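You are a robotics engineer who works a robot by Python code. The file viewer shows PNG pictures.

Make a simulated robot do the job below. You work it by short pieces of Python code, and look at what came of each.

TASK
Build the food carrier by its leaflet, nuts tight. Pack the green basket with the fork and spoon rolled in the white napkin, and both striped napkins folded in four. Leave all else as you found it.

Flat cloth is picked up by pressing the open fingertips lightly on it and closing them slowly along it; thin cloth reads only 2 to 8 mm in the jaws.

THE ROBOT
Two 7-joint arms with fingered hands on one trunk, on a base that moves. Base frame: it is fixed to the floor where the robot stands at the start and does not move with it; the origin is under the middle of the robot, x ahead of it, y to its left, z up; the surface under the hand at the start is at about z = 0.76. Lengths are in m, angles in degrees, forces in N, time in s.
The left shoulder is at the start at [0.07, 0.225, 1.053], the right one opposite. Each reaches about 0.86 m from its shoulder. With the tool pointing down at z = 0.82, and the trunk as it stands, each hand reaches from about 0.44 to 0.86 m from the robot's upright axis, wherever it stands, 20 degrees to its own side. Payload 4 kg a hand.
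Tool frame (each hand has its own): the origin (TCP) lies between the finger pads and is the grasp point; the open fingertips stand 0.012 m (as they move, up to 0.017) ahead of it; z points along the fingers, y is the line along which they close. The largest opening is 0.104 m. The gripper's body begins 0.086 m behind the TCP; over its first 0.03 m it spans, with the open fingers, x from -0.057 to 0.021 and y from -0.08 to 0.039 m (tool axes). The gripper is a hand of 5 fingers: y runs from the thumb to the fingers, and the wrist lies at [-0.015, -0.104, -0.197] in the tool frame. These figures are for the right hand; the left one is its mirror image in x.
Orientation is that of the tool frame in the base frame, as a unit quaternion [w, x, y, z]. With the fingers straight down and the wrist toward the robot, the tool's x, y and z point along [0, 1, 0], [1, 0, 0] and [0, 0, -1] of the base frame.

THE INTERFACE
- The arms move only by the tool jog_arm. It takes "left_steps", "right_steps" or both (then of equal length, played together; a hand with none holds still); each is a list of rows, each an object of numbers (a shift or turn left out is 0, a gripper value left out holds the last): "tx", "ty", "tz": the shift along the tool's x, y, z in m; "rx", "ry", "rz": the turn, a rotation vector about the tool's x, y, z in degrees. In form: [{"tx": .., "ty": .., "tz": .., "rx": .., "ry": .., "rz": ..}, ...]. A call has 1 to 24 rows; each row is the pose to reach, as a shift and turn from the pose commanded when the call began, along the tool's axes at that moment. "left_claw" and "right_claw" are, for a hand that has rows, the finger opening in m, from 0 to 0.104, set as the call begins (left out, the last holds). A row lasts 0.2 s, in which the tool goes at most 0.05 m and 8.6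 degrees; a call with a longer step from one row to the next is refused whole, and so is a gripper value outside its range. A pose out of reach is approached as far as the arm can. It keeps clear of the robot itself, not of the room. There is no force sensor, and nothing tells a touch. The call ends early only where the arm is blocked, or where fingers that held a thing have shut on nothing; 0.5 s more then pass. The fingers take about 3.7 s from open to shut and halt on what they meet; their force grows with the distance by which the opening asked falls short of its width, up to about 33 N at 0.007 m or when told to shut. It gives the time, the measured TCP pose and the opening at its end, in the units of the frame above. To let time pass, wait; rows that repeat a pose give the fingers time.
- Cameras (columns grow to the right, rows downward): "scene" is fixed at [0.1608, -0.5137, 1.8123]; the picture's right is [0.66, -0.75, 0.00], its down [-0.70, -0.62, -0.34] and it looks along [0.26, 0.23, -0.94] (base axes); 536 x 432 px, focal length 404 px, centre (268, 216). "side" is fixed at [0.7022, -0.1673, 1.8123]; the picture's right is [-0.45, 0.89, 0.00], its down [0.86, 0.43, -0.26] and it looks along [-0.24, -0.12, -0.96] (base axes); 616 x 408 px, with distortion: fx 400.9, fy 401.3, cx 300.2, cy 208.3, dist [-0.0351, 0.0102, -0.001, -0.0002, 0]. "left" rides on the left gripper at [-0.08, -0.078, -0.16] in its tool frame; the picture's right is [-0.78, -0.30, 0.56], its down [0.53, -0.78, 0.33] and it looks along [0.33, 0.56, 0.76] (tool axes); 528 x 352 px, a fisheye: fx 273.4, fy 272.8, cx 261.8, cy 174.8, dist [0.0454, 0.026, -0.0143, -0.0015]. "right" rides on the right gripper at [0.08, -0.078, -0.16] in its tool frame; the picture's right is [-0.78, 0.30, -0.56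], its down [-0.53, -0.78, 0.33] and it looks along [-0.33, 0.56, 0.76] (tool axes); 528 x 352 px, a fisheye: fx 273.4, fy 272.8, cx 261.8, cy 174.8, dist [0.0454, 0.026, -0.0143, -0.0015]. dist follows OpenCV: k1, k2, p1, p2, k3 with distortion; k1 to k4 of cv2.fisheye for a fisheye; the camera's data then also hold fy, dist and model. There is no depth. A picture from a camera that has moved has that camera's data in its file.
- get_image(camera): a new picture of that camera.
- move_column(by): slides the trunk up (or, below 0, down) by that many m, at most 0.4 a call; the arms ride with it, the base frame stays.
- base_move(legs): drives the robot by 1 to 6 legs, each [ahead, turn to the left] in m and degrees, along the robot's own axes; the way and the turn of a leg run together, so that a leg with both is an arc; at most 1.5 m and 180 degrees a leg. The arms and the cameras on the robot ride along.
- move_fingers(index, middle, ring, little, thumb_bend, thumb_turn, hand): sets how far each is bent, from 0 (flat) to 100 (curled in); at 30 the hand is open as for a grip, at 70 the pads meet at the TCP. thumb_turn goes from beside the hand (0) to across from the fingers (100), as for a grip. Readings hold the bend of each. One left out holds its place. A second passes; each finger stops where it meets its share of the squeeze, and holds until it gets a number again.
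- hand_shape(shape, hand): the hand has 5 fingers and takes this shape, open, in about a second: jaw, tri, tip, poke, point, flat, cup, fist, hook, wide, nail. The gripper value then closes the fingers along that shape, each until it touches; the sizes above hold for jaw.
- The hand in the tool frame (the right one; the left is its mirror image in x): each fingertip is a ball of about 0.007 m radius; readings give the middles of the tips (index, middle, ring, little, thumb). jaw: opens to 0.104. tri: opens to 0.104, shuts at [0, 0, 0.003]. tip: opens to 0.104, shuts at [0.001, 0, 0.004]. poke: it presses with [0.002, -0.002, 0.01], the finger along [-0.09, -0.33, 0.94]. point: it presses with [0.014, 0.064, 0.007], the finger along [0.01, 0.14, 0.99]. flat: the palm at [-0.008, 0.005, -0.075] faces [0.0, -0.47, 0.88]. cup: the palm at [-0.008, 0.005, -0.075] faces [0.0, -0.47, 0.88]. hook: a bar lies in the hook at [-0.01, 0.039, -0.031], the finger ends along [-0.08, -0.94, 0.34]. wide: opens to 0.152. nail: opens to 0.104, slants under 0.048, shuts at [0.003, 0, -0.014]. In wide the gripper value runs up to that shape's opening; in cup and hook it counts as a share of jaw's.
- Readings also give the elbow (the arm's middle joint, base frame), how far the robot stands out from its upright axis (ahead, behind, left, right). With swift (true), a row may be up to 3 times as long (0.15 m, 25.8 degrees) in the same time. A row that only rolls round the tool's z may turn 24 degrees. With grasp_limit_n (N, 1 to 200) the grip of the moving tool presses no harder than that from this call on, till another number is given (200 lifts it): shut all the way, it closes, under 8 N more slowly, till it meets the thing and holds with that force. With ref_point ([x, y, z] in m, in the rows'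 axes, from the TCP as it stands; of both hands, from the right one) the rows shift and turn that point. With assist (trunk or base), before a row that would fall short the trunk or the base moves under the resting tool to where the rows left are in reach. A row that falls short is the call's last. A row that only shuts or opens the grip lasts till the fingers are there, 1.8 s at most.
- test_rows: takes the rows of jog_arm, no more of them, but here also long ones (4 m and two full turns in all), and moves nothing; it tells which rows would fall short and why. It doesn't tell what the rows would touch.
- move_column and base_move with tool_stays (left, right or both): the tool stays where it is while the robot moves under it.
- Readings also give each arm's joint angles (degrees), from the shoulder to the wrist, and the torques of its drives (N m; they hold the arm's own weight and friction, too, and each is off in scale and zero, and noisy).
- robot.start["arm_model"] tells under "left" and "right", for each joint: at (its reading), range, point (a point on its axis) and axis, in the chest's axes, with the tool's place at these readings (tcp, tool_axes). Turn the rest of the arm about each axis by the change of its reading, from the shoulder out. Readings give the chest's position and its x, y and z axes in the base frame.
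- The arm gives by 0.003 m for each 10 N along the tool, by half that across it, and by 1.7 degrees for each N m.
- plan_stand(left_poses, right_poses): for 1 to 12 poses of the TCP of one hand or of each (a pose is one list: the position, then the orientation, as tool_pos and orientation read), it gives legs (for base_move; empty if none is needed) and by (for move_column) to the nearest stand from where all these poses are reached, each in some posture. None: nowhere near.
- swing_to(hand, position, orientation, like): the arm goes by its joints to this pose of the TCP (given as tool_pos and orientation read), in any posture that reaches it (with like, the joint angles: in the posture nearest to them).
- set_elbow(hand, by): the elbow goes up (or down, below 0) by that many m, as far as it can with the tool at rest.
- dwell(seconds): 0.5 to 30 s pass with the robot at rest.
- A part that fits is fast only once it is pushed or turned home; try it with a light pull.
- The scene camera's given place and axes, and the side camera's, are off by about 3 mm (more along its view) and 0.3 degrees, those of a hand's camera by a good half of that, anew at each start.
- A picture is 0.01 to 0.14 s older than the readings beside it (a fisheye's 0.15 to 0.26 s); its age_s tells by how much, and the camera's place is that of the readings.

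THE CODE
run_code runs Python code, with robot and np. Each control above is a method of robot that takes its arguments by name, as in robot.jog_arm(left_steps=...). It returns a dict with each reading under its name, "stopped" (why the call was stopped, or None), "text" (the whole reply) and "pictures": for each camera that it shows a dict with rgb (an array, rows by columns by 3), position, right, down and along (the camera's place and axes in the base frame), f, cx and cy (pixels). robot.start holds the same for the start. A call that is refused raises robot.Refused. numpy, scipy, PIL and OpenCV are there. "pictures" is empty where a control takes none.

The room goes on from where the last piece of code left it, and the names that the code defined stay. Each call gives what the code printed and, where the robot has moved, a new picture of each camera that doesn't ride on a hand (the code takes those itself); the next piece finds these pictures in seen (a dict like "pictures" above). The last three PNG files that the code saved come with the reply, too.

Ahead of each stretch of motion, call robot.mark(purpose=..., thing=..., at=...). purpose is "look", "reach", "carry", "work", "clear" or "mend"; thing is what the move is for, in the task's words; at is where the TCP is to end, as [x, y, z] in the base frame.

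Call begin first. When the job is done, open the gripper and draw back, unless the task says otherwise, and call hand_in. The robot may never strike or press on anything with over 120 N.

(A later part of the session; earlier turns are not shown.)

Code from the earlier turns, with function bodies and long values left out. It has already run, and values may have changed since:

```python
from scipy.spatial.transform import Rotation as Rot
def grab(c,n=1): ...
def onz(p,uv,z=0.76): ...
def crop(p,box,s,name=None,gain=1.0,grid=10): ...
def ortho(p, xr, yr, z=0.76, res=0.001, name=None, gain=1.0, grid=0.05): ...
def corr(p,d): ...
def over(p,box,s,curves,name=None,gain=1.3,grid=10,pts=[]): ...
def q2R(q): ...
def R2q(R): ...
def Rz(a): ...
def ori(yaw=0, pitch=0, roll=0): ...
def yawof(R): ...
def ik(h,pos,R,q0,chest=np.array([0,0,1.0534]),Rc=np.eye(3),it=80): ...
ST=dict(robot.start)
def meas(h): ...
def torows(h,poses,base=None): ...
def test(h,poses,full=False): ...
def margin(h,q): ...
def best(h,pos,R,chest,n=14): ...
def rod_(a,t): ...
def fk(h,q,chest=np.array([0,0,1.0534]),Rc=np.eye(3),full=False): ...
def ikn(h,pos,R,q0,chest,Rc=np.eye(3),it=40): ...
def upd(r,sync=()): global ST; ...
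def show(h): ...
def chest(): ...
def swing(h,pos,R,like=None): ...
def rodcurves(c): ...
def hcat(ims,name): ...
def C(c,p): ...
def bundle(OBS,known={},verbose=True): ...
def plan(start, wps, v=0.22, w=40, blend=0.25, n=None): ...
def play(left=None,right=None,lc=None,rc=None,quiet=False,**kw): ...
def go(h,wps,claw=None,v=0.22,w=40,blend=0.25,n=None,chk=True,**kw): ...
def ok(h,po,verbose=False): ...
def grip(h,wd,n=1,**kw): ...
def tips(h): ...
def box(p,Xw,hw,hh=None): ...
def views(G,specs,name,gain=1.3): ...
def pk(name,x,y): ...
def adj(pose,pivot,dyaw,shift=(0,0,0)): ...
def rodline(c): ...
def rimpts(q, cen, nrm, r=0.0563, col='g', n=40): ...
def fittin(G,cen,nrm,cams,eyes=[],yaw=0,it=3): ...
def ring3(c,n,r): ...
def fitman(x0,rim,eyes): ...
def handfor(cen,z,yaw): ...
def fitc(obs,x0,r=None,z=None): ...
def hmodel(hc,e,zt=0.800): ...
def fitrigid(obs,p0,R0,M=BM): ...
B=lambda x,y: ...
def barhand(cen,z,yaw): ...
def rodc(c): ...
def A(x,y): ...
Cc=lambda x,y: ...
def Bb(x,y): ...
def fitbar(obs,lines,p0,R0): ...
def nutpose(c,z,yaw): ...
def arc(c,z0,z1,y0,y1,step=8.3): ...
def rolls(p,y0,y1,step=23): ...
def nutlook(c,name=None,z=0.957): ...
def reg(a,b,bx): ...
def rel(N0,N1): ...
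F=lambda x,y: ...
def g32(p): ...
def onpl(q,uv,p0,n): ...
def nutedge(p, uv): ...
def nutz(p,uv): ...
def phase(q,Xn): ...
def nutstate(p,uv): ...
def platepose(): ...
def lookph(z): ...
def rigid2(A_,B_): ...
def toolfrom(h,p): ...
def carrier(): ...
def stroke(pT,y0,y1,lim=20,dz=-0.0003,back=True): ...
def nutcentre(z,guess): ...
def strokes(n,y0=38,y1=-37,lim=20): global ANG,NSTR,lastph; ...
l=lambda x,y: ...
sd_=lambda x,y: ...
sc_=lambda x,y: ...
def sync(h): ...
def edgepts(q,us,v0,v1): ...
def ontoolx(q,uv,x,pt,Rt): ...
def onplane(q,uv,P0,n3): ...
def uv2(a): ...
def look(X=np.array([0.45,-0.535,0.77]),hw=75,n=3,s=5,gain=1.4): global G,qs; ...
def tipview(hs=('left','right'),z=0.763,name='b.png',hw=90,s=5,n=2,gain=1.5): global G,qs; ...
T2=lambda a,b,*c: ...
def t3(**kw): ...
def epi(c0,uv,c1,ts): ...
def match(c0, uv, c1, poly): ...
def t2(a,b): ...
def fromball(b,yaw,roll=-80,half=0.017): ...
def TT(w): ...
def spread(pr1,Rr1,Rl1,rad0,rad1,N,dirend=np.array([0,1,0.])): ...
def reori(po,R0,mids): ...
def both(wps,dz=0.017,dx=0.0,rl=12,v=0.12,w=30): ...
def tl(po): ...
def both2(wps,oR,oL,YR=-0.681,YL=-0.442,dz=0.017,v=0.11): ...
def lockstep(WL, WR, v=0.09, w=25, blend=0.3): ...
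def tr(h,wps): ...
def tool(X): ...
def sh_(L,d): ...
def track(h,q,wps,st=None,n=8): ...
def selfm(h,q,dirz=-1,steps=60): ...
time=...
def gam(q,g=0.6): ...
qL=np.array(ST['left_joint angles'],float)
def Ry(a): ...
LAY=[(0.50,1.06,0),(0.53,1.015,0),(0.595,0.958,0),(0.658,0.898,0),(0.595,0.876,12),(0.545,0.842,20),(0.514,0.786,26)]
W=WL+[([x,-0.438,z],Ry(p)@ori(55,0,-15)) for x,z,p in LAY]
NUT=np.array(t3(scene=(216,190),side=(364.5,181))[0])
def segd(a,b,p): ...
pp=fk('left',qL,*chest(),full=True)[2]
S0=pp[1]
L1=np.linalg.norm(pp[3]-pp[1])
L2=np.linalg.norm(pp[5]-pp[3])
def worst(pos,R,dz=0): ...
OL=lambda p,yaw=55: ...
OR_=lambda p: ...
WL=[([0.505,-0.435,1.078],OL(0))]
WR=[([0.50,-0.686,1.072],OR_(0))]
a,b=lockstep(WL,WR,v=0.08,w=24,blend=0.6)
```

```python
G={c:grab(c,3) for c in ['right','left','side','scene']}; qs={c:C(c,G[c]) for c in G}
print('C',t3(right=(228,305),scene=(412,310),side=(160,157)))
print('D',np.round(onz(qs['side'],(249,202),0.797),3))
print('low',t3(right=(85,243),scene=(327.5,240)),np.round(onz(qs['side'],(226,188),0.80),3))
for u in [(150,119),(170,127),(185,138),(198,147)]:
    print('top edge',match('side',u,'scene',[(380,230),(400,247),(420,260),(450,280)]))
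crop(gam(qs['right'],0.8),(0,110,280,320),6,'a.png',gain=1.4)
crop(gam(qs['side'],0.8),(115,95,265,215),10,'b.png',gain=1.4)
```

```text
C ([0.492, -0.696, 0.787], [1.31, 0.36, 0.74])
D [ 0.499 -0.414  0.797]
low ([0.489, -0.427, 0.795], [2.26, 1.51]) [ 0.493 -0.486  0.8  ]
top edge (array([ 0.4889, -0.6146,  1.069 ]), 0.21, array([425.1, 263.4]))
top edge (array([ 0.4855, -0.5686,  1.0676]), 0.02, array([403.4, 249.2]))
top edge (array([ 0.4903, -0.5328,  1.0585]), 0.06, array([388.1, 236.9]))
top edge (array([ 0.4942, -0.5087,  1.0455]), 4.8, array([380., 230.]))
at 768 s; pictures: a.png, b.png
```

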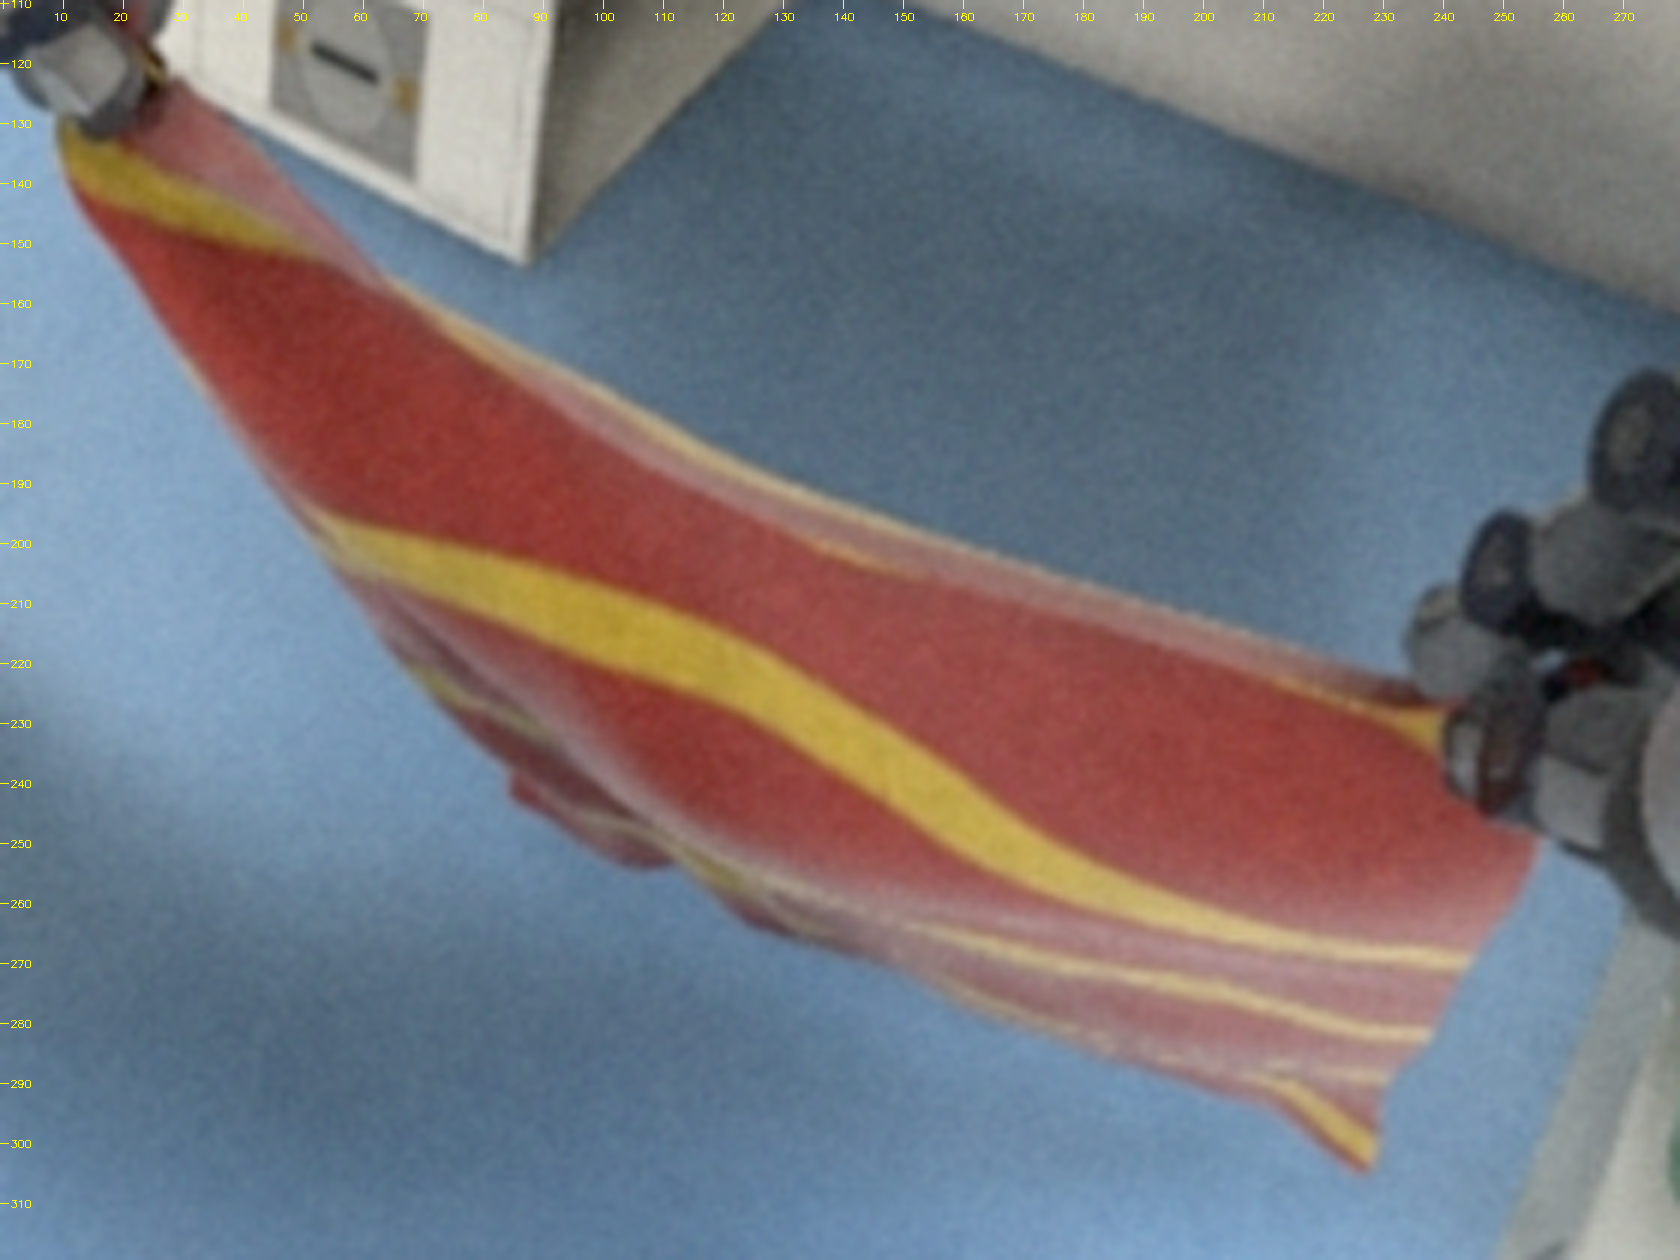

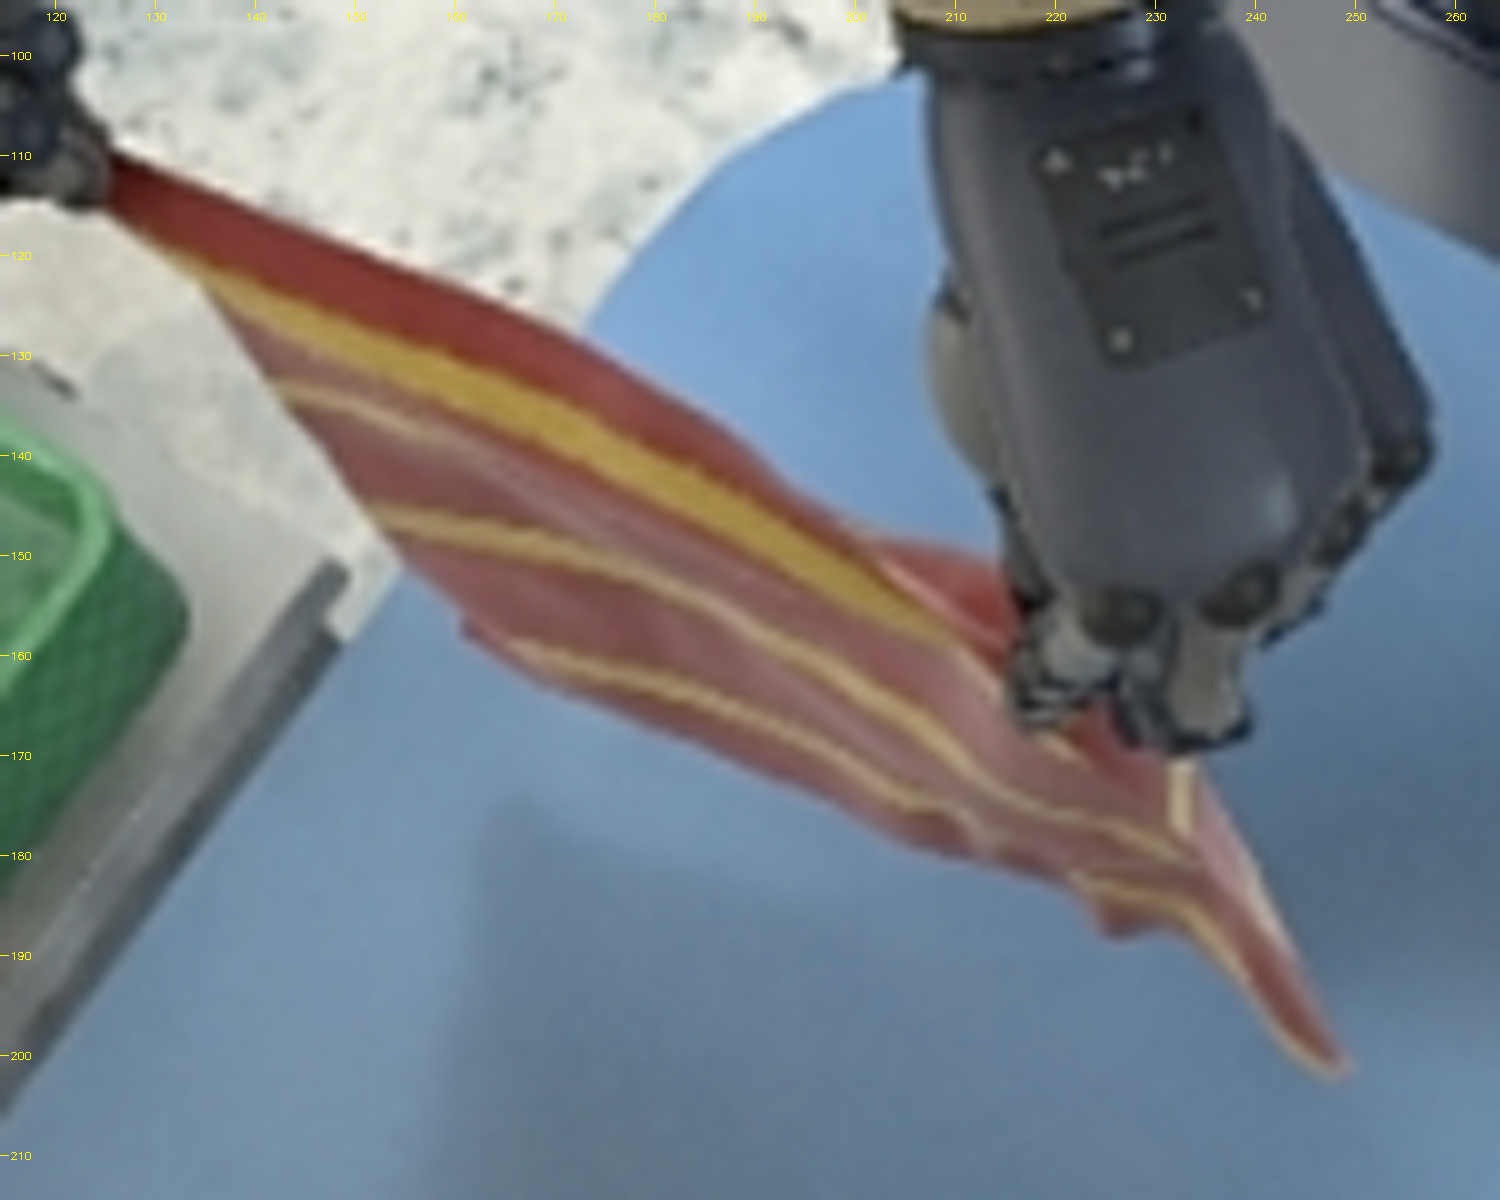

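```python
FW=[(0.508,1.044),(0.55,1.015),(0.615,0.958),(0.678,0.898)]
WL=[([x,-0.428,z+0.003],OL(0)) for x,z in FW]; WR=[([x,-0.686,z],OR_(0)) for x,z in FW]
a,b=lockstep(WL,WR,v=0.10,w=24,blend=0.35)
if ok('left',a) and ok('right',b):
    robot.mark(purpose='work',thing='red striped napkin',at=[0.678,-0.686,0.898])
    play(left=a,right=b)
    print(ST['left_elbow'],ST['right_elbow'])
    look([0.60,-0.56,0.8],85,2,5)
    hcat([ortho(qs[c],(0.45,0.75),(-0.75,-0.37),z=0.763,res=0.0006,gain=1.5) for c in ('scene','side','right')],'c.png')
```

```text
left t=771.3 [ 0.6794 -0.4277  0.9005] yaw 55.0 z [ 0.214 -0.146 -0.966] err mm [ 1.4  0.3 -0.5] deg [ 0.1 -0.1  0. ] w 0.0 q [107, 48, -108, 96, 61, -82, 115] stop None
right t=771.3 [ 0.6787 -0.6863  0.8977] yaw -0.1 z [ 0.063  0.425 -0.903] err mm [ 0.7 -0.3 -0.3] deg [ 0.2  0.  -0.1] w 0.0 q [81, 18, -76, 82, 55, -59, 69] stop None
[0.35, -0.254, 1.118] [0.377, -1.028, 1.012]
b.png [('scene', (309, 158, 479, 328), 5, 0), ('side', (96, 126, 266, 296), 5, 854)]
at 771 s; pictures: scene, side, a.png, b.png, c.png
```

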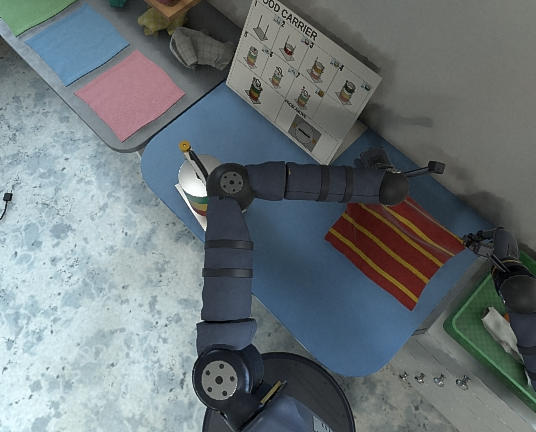

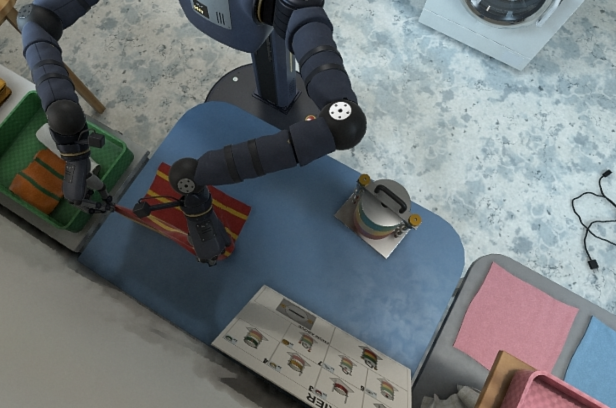

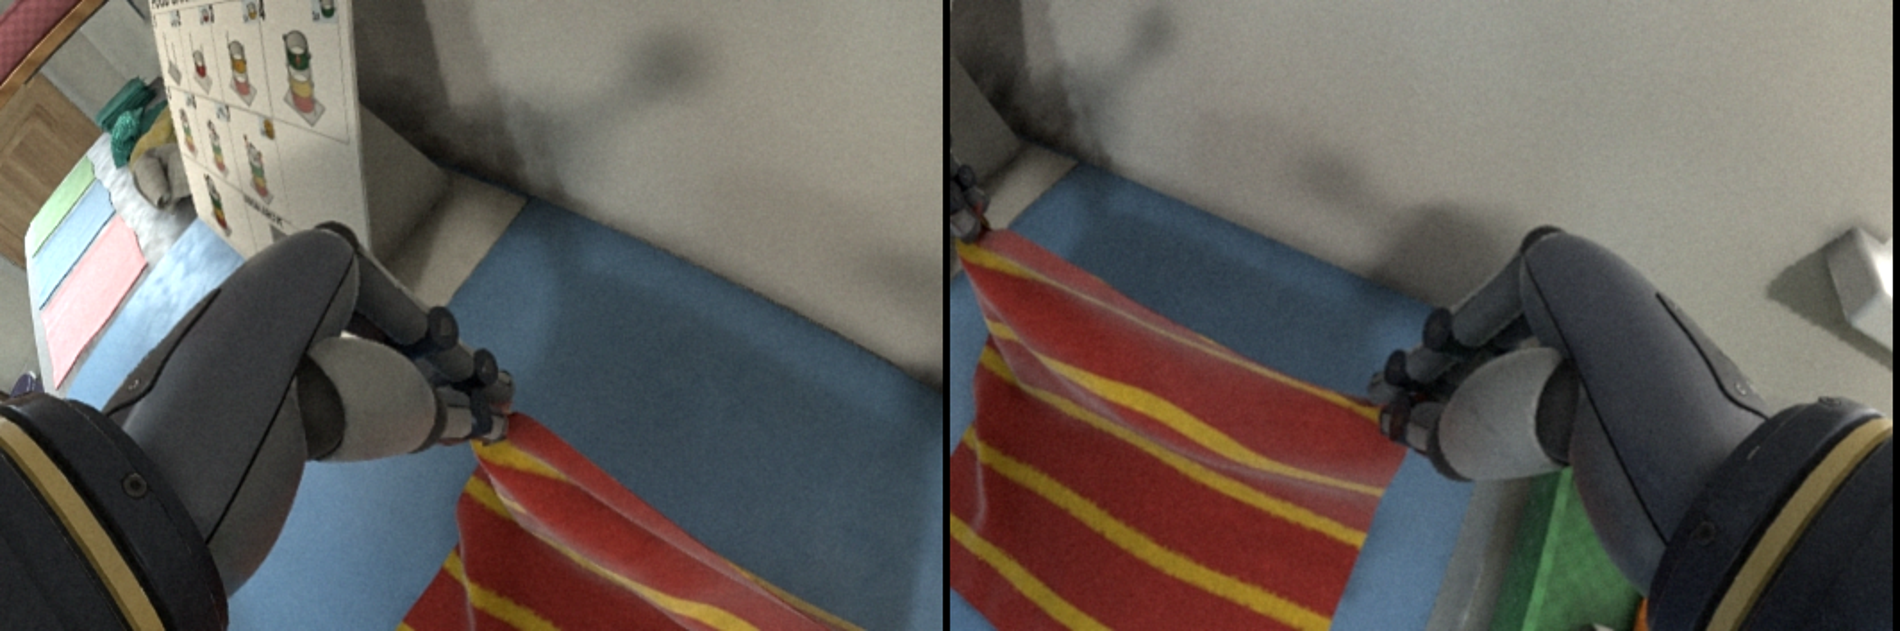

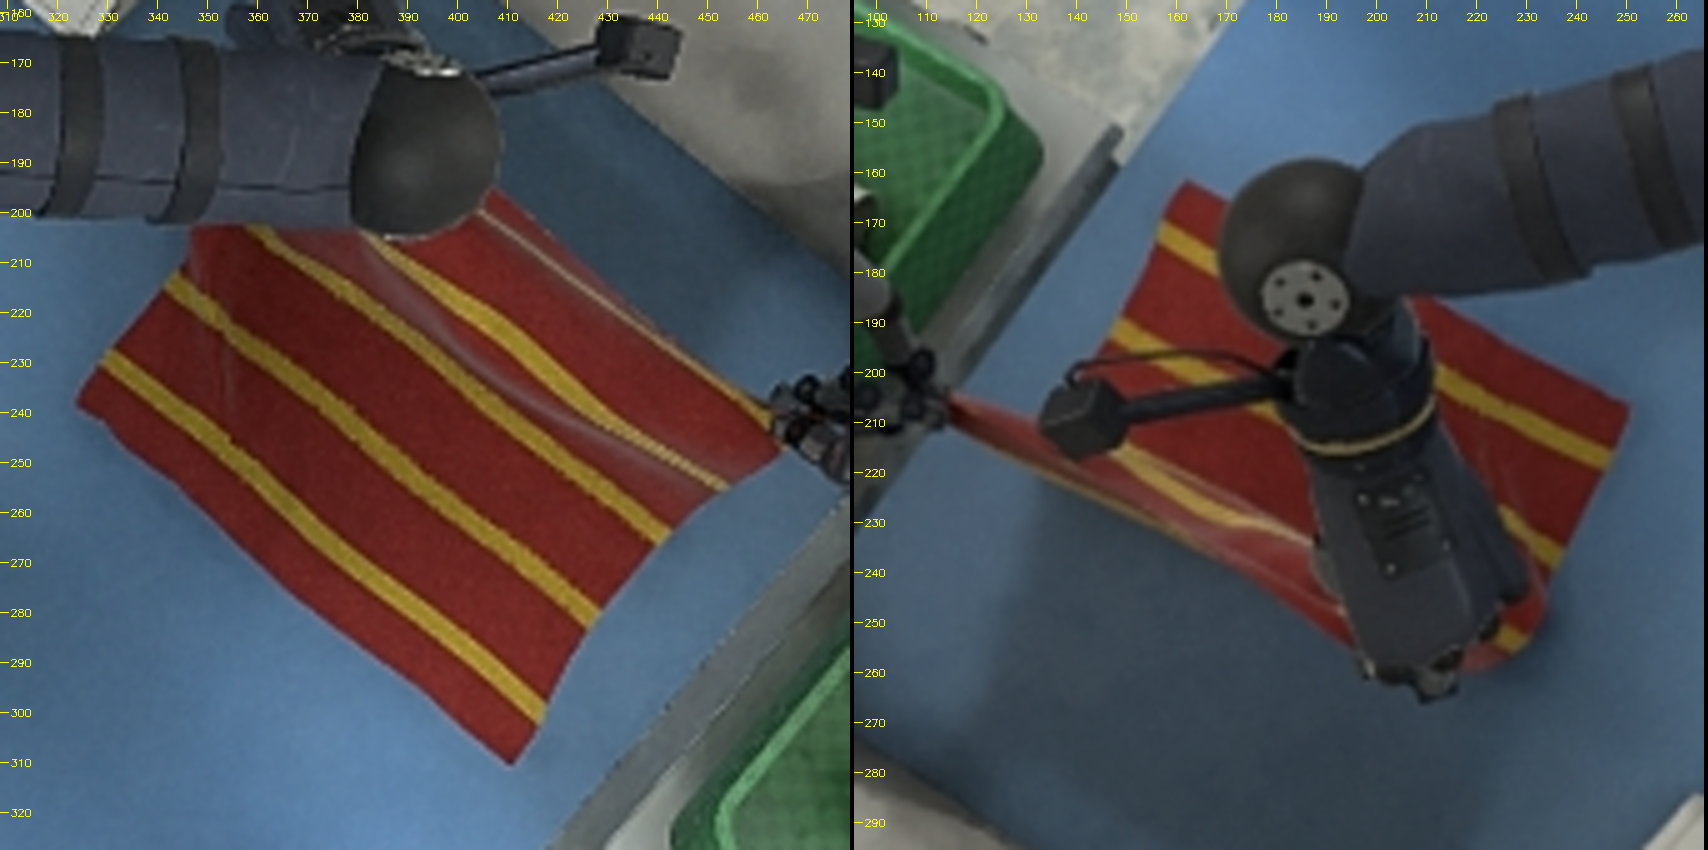

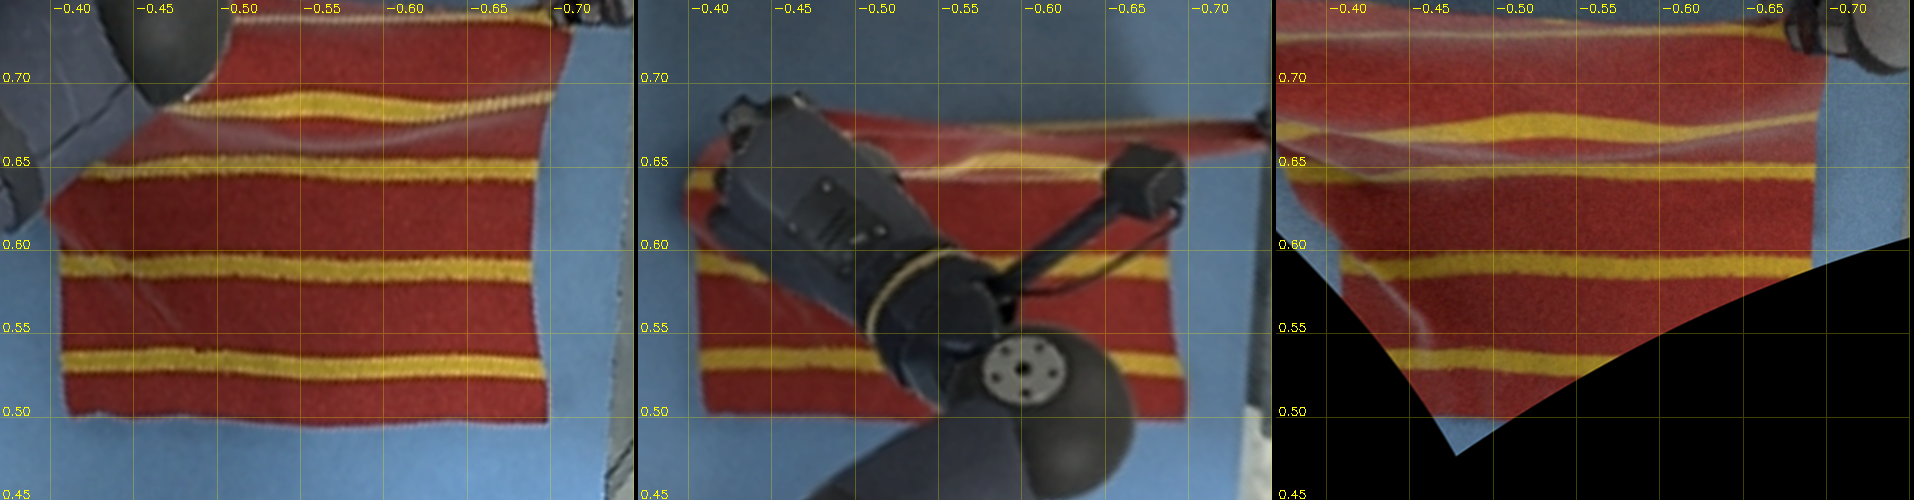

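```python
BK=[(0.648,0.892,5),(0.603,0.883,11),(0.551,0.848,19),(0.521,0.811,25),(0.514,0.785,26)]
WL=[([x+0.002,-0.426,z],OL(p,55-p*0.3)) for x,z,p in BK]; WR=[([x,-0.685,z],OR_(p)) for x,z,p in BK]
a,b=lockstep(WL,WR,v=0.09,w=24,blend=0.35)
print([worst(*w_)[0] for w_ in WL])
if ok('left',a) and ok('right',b):
    robot.mark(purpose='work',thing='red striped napkin',at=[0.514,-0.685,0.785])
    play(left=a,right=b)
    print(ST['left_elbow'],ST['right_elbow'])
    look([0.58,-0.56,0.78],75,2,5)
    hcat([ortho(qs[c],(0.45,0.72),(-0.74,-0.37),z=0.766,res=0.0006,gain=1.5) for c in ('scene','side','right')],'c.png')
```

```text
[np.float64(0.089), np.float64(0.088), np.float64(0.118), np.float64(0.13), np.float64(0.124)]
left t=774.7 [ 0.517  -0.4258  0.7849] yaw 50.2 z [ 0.593 -0.177 -0.785] err mm [ 1.   0.2 -0.1] deg [-0.1  0.  -0. ] w 0.0 q [82, 69, -120, 137, -3, -89, 151] stop None
right t=774.7 [ 0.5132 -0.6849  0.7851] yaw -0.2 z [ 0.453  0.424 -0.784] err mm [-0.8  0.1  0.1] deg [ 0.2  0.1 -0.1] w 0.0 q [56, 31, -90, 122, -13, -67, 104] stop None
[0.265, -0.18, 1.026] [0.297, -1.09, 0.889]
b.png [('scene', (312, 175, 462, 325), 5, 0), ('side', (112, 131, 262, 281), 5, 754)]
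at 775 s; pictures: scene, side, a.png, b.png, c.png
```

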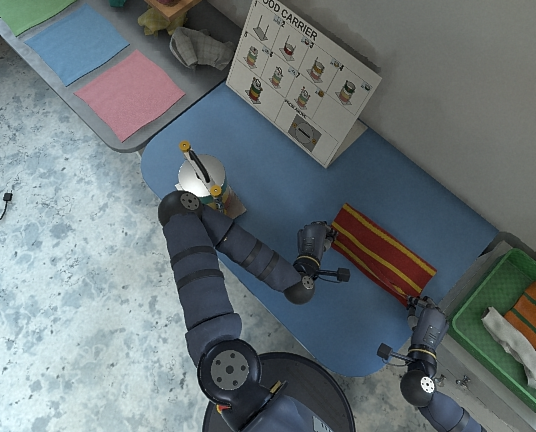

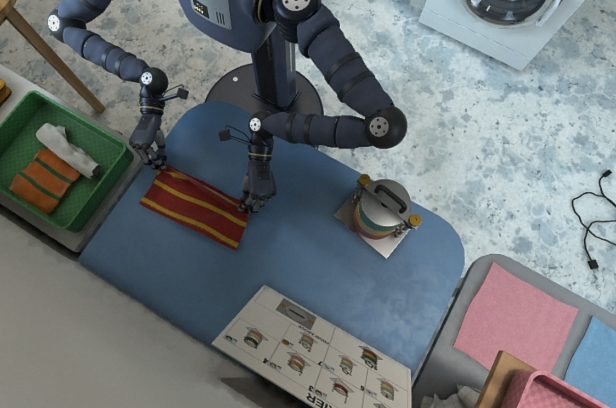

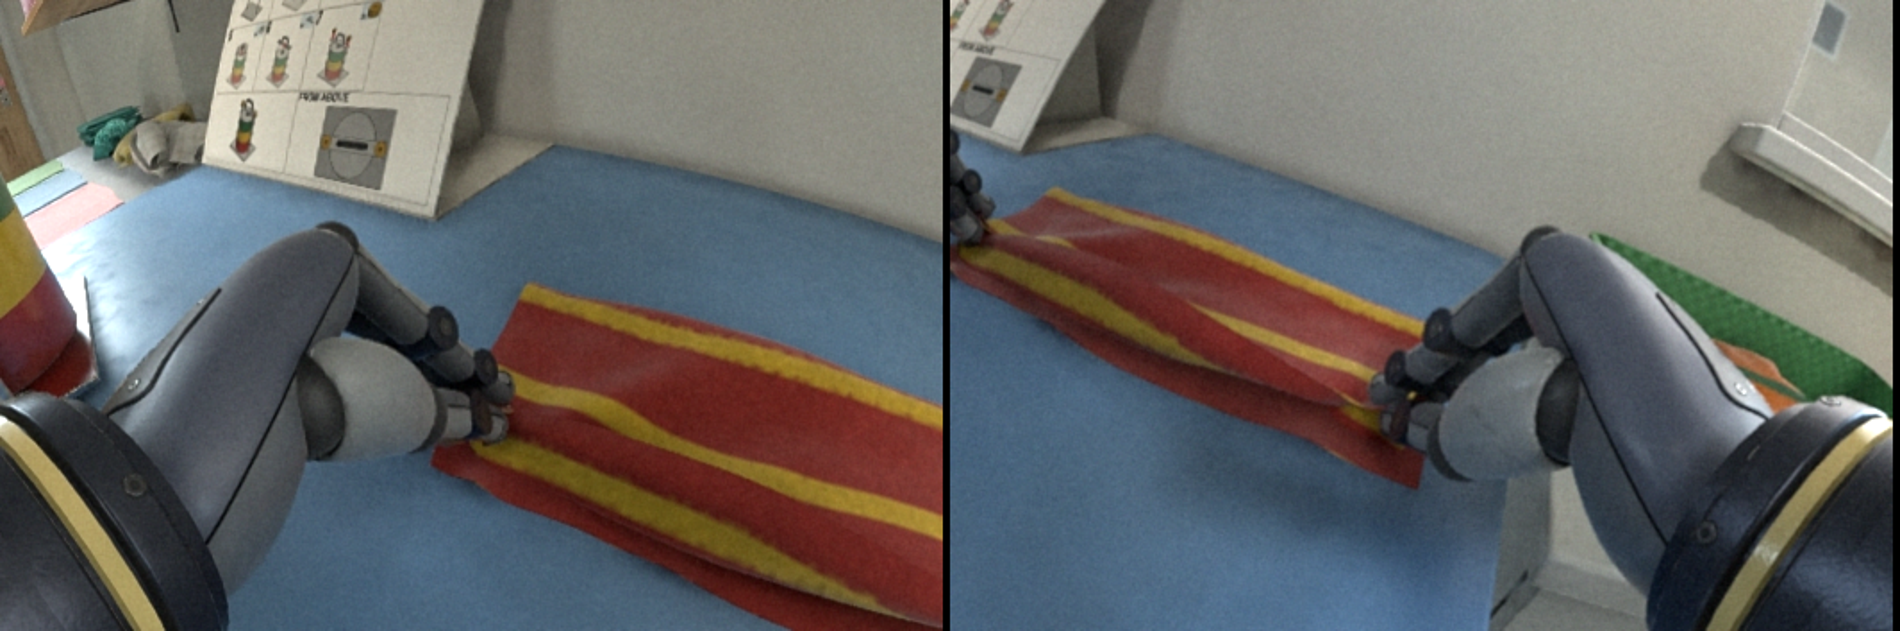

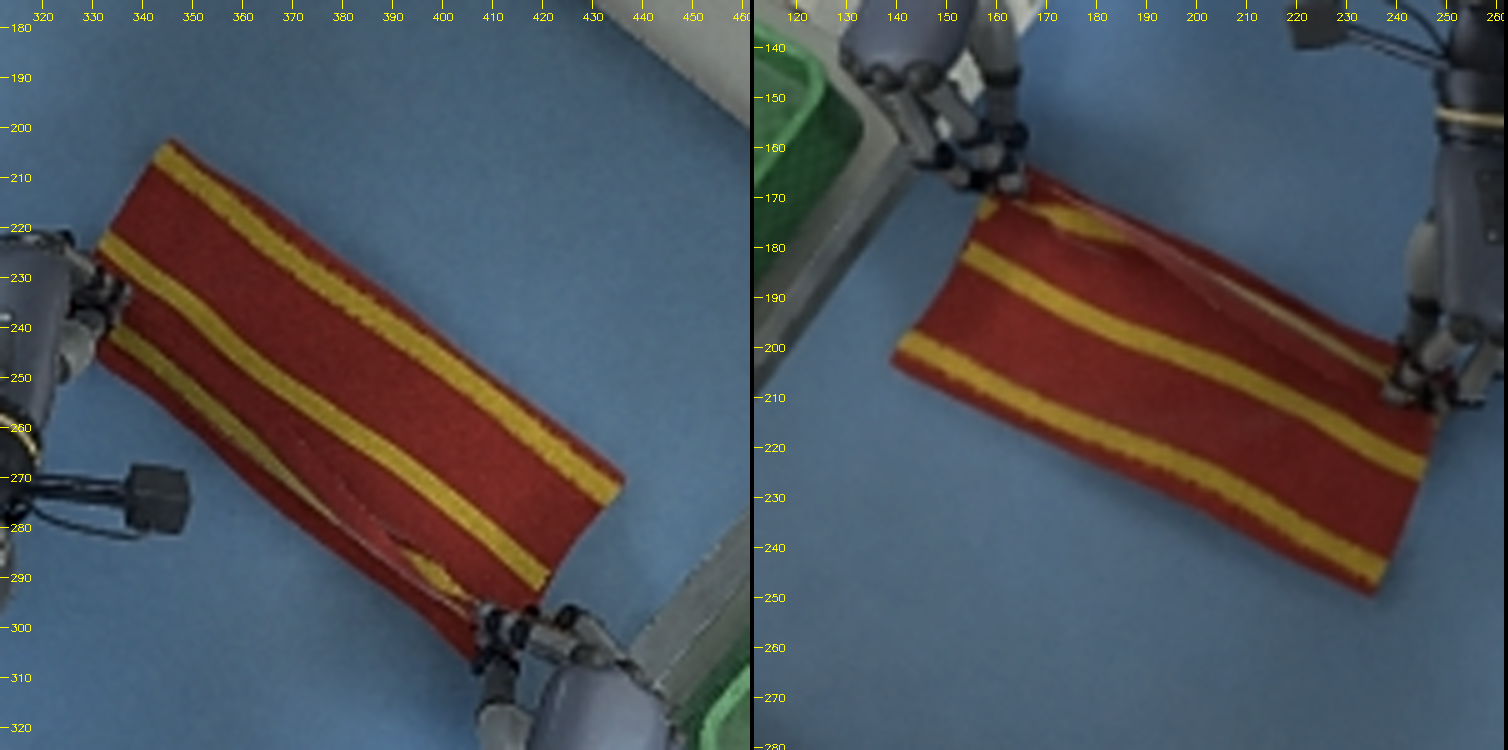

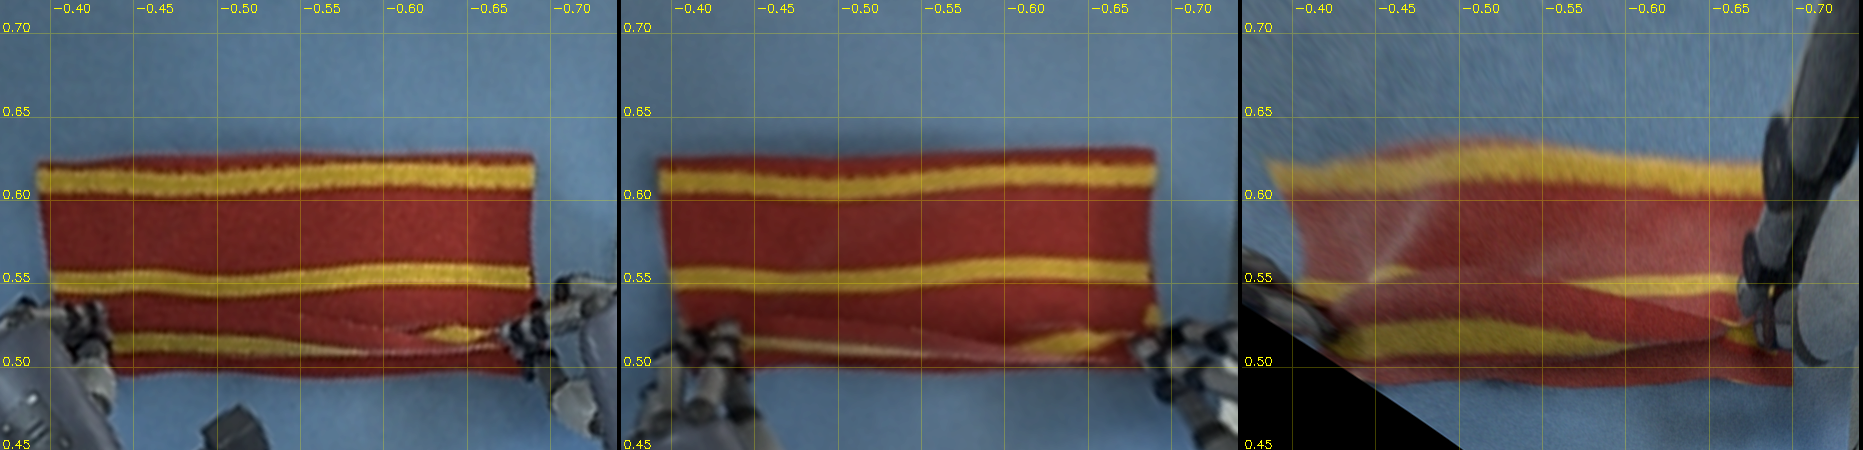

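```python
G={c:grab(c,4) for c in ['right','left','side','scene']}; qs={c:C(c,G[c]) for c in G}
crop(gam(qs['right'],0.7),(0,90,290,290),6,'a.png',gain=1.4)
crop(gam(qs['left'],0.7),(220,140,528,352),6,'b.png',gain=1.4)
crop(gam(qs['side'],0.7),(135,150,265,255),12,'c.png',gain=1.4)
```

```text
at 775 s; pictures: a.png, b.png, c.png
```

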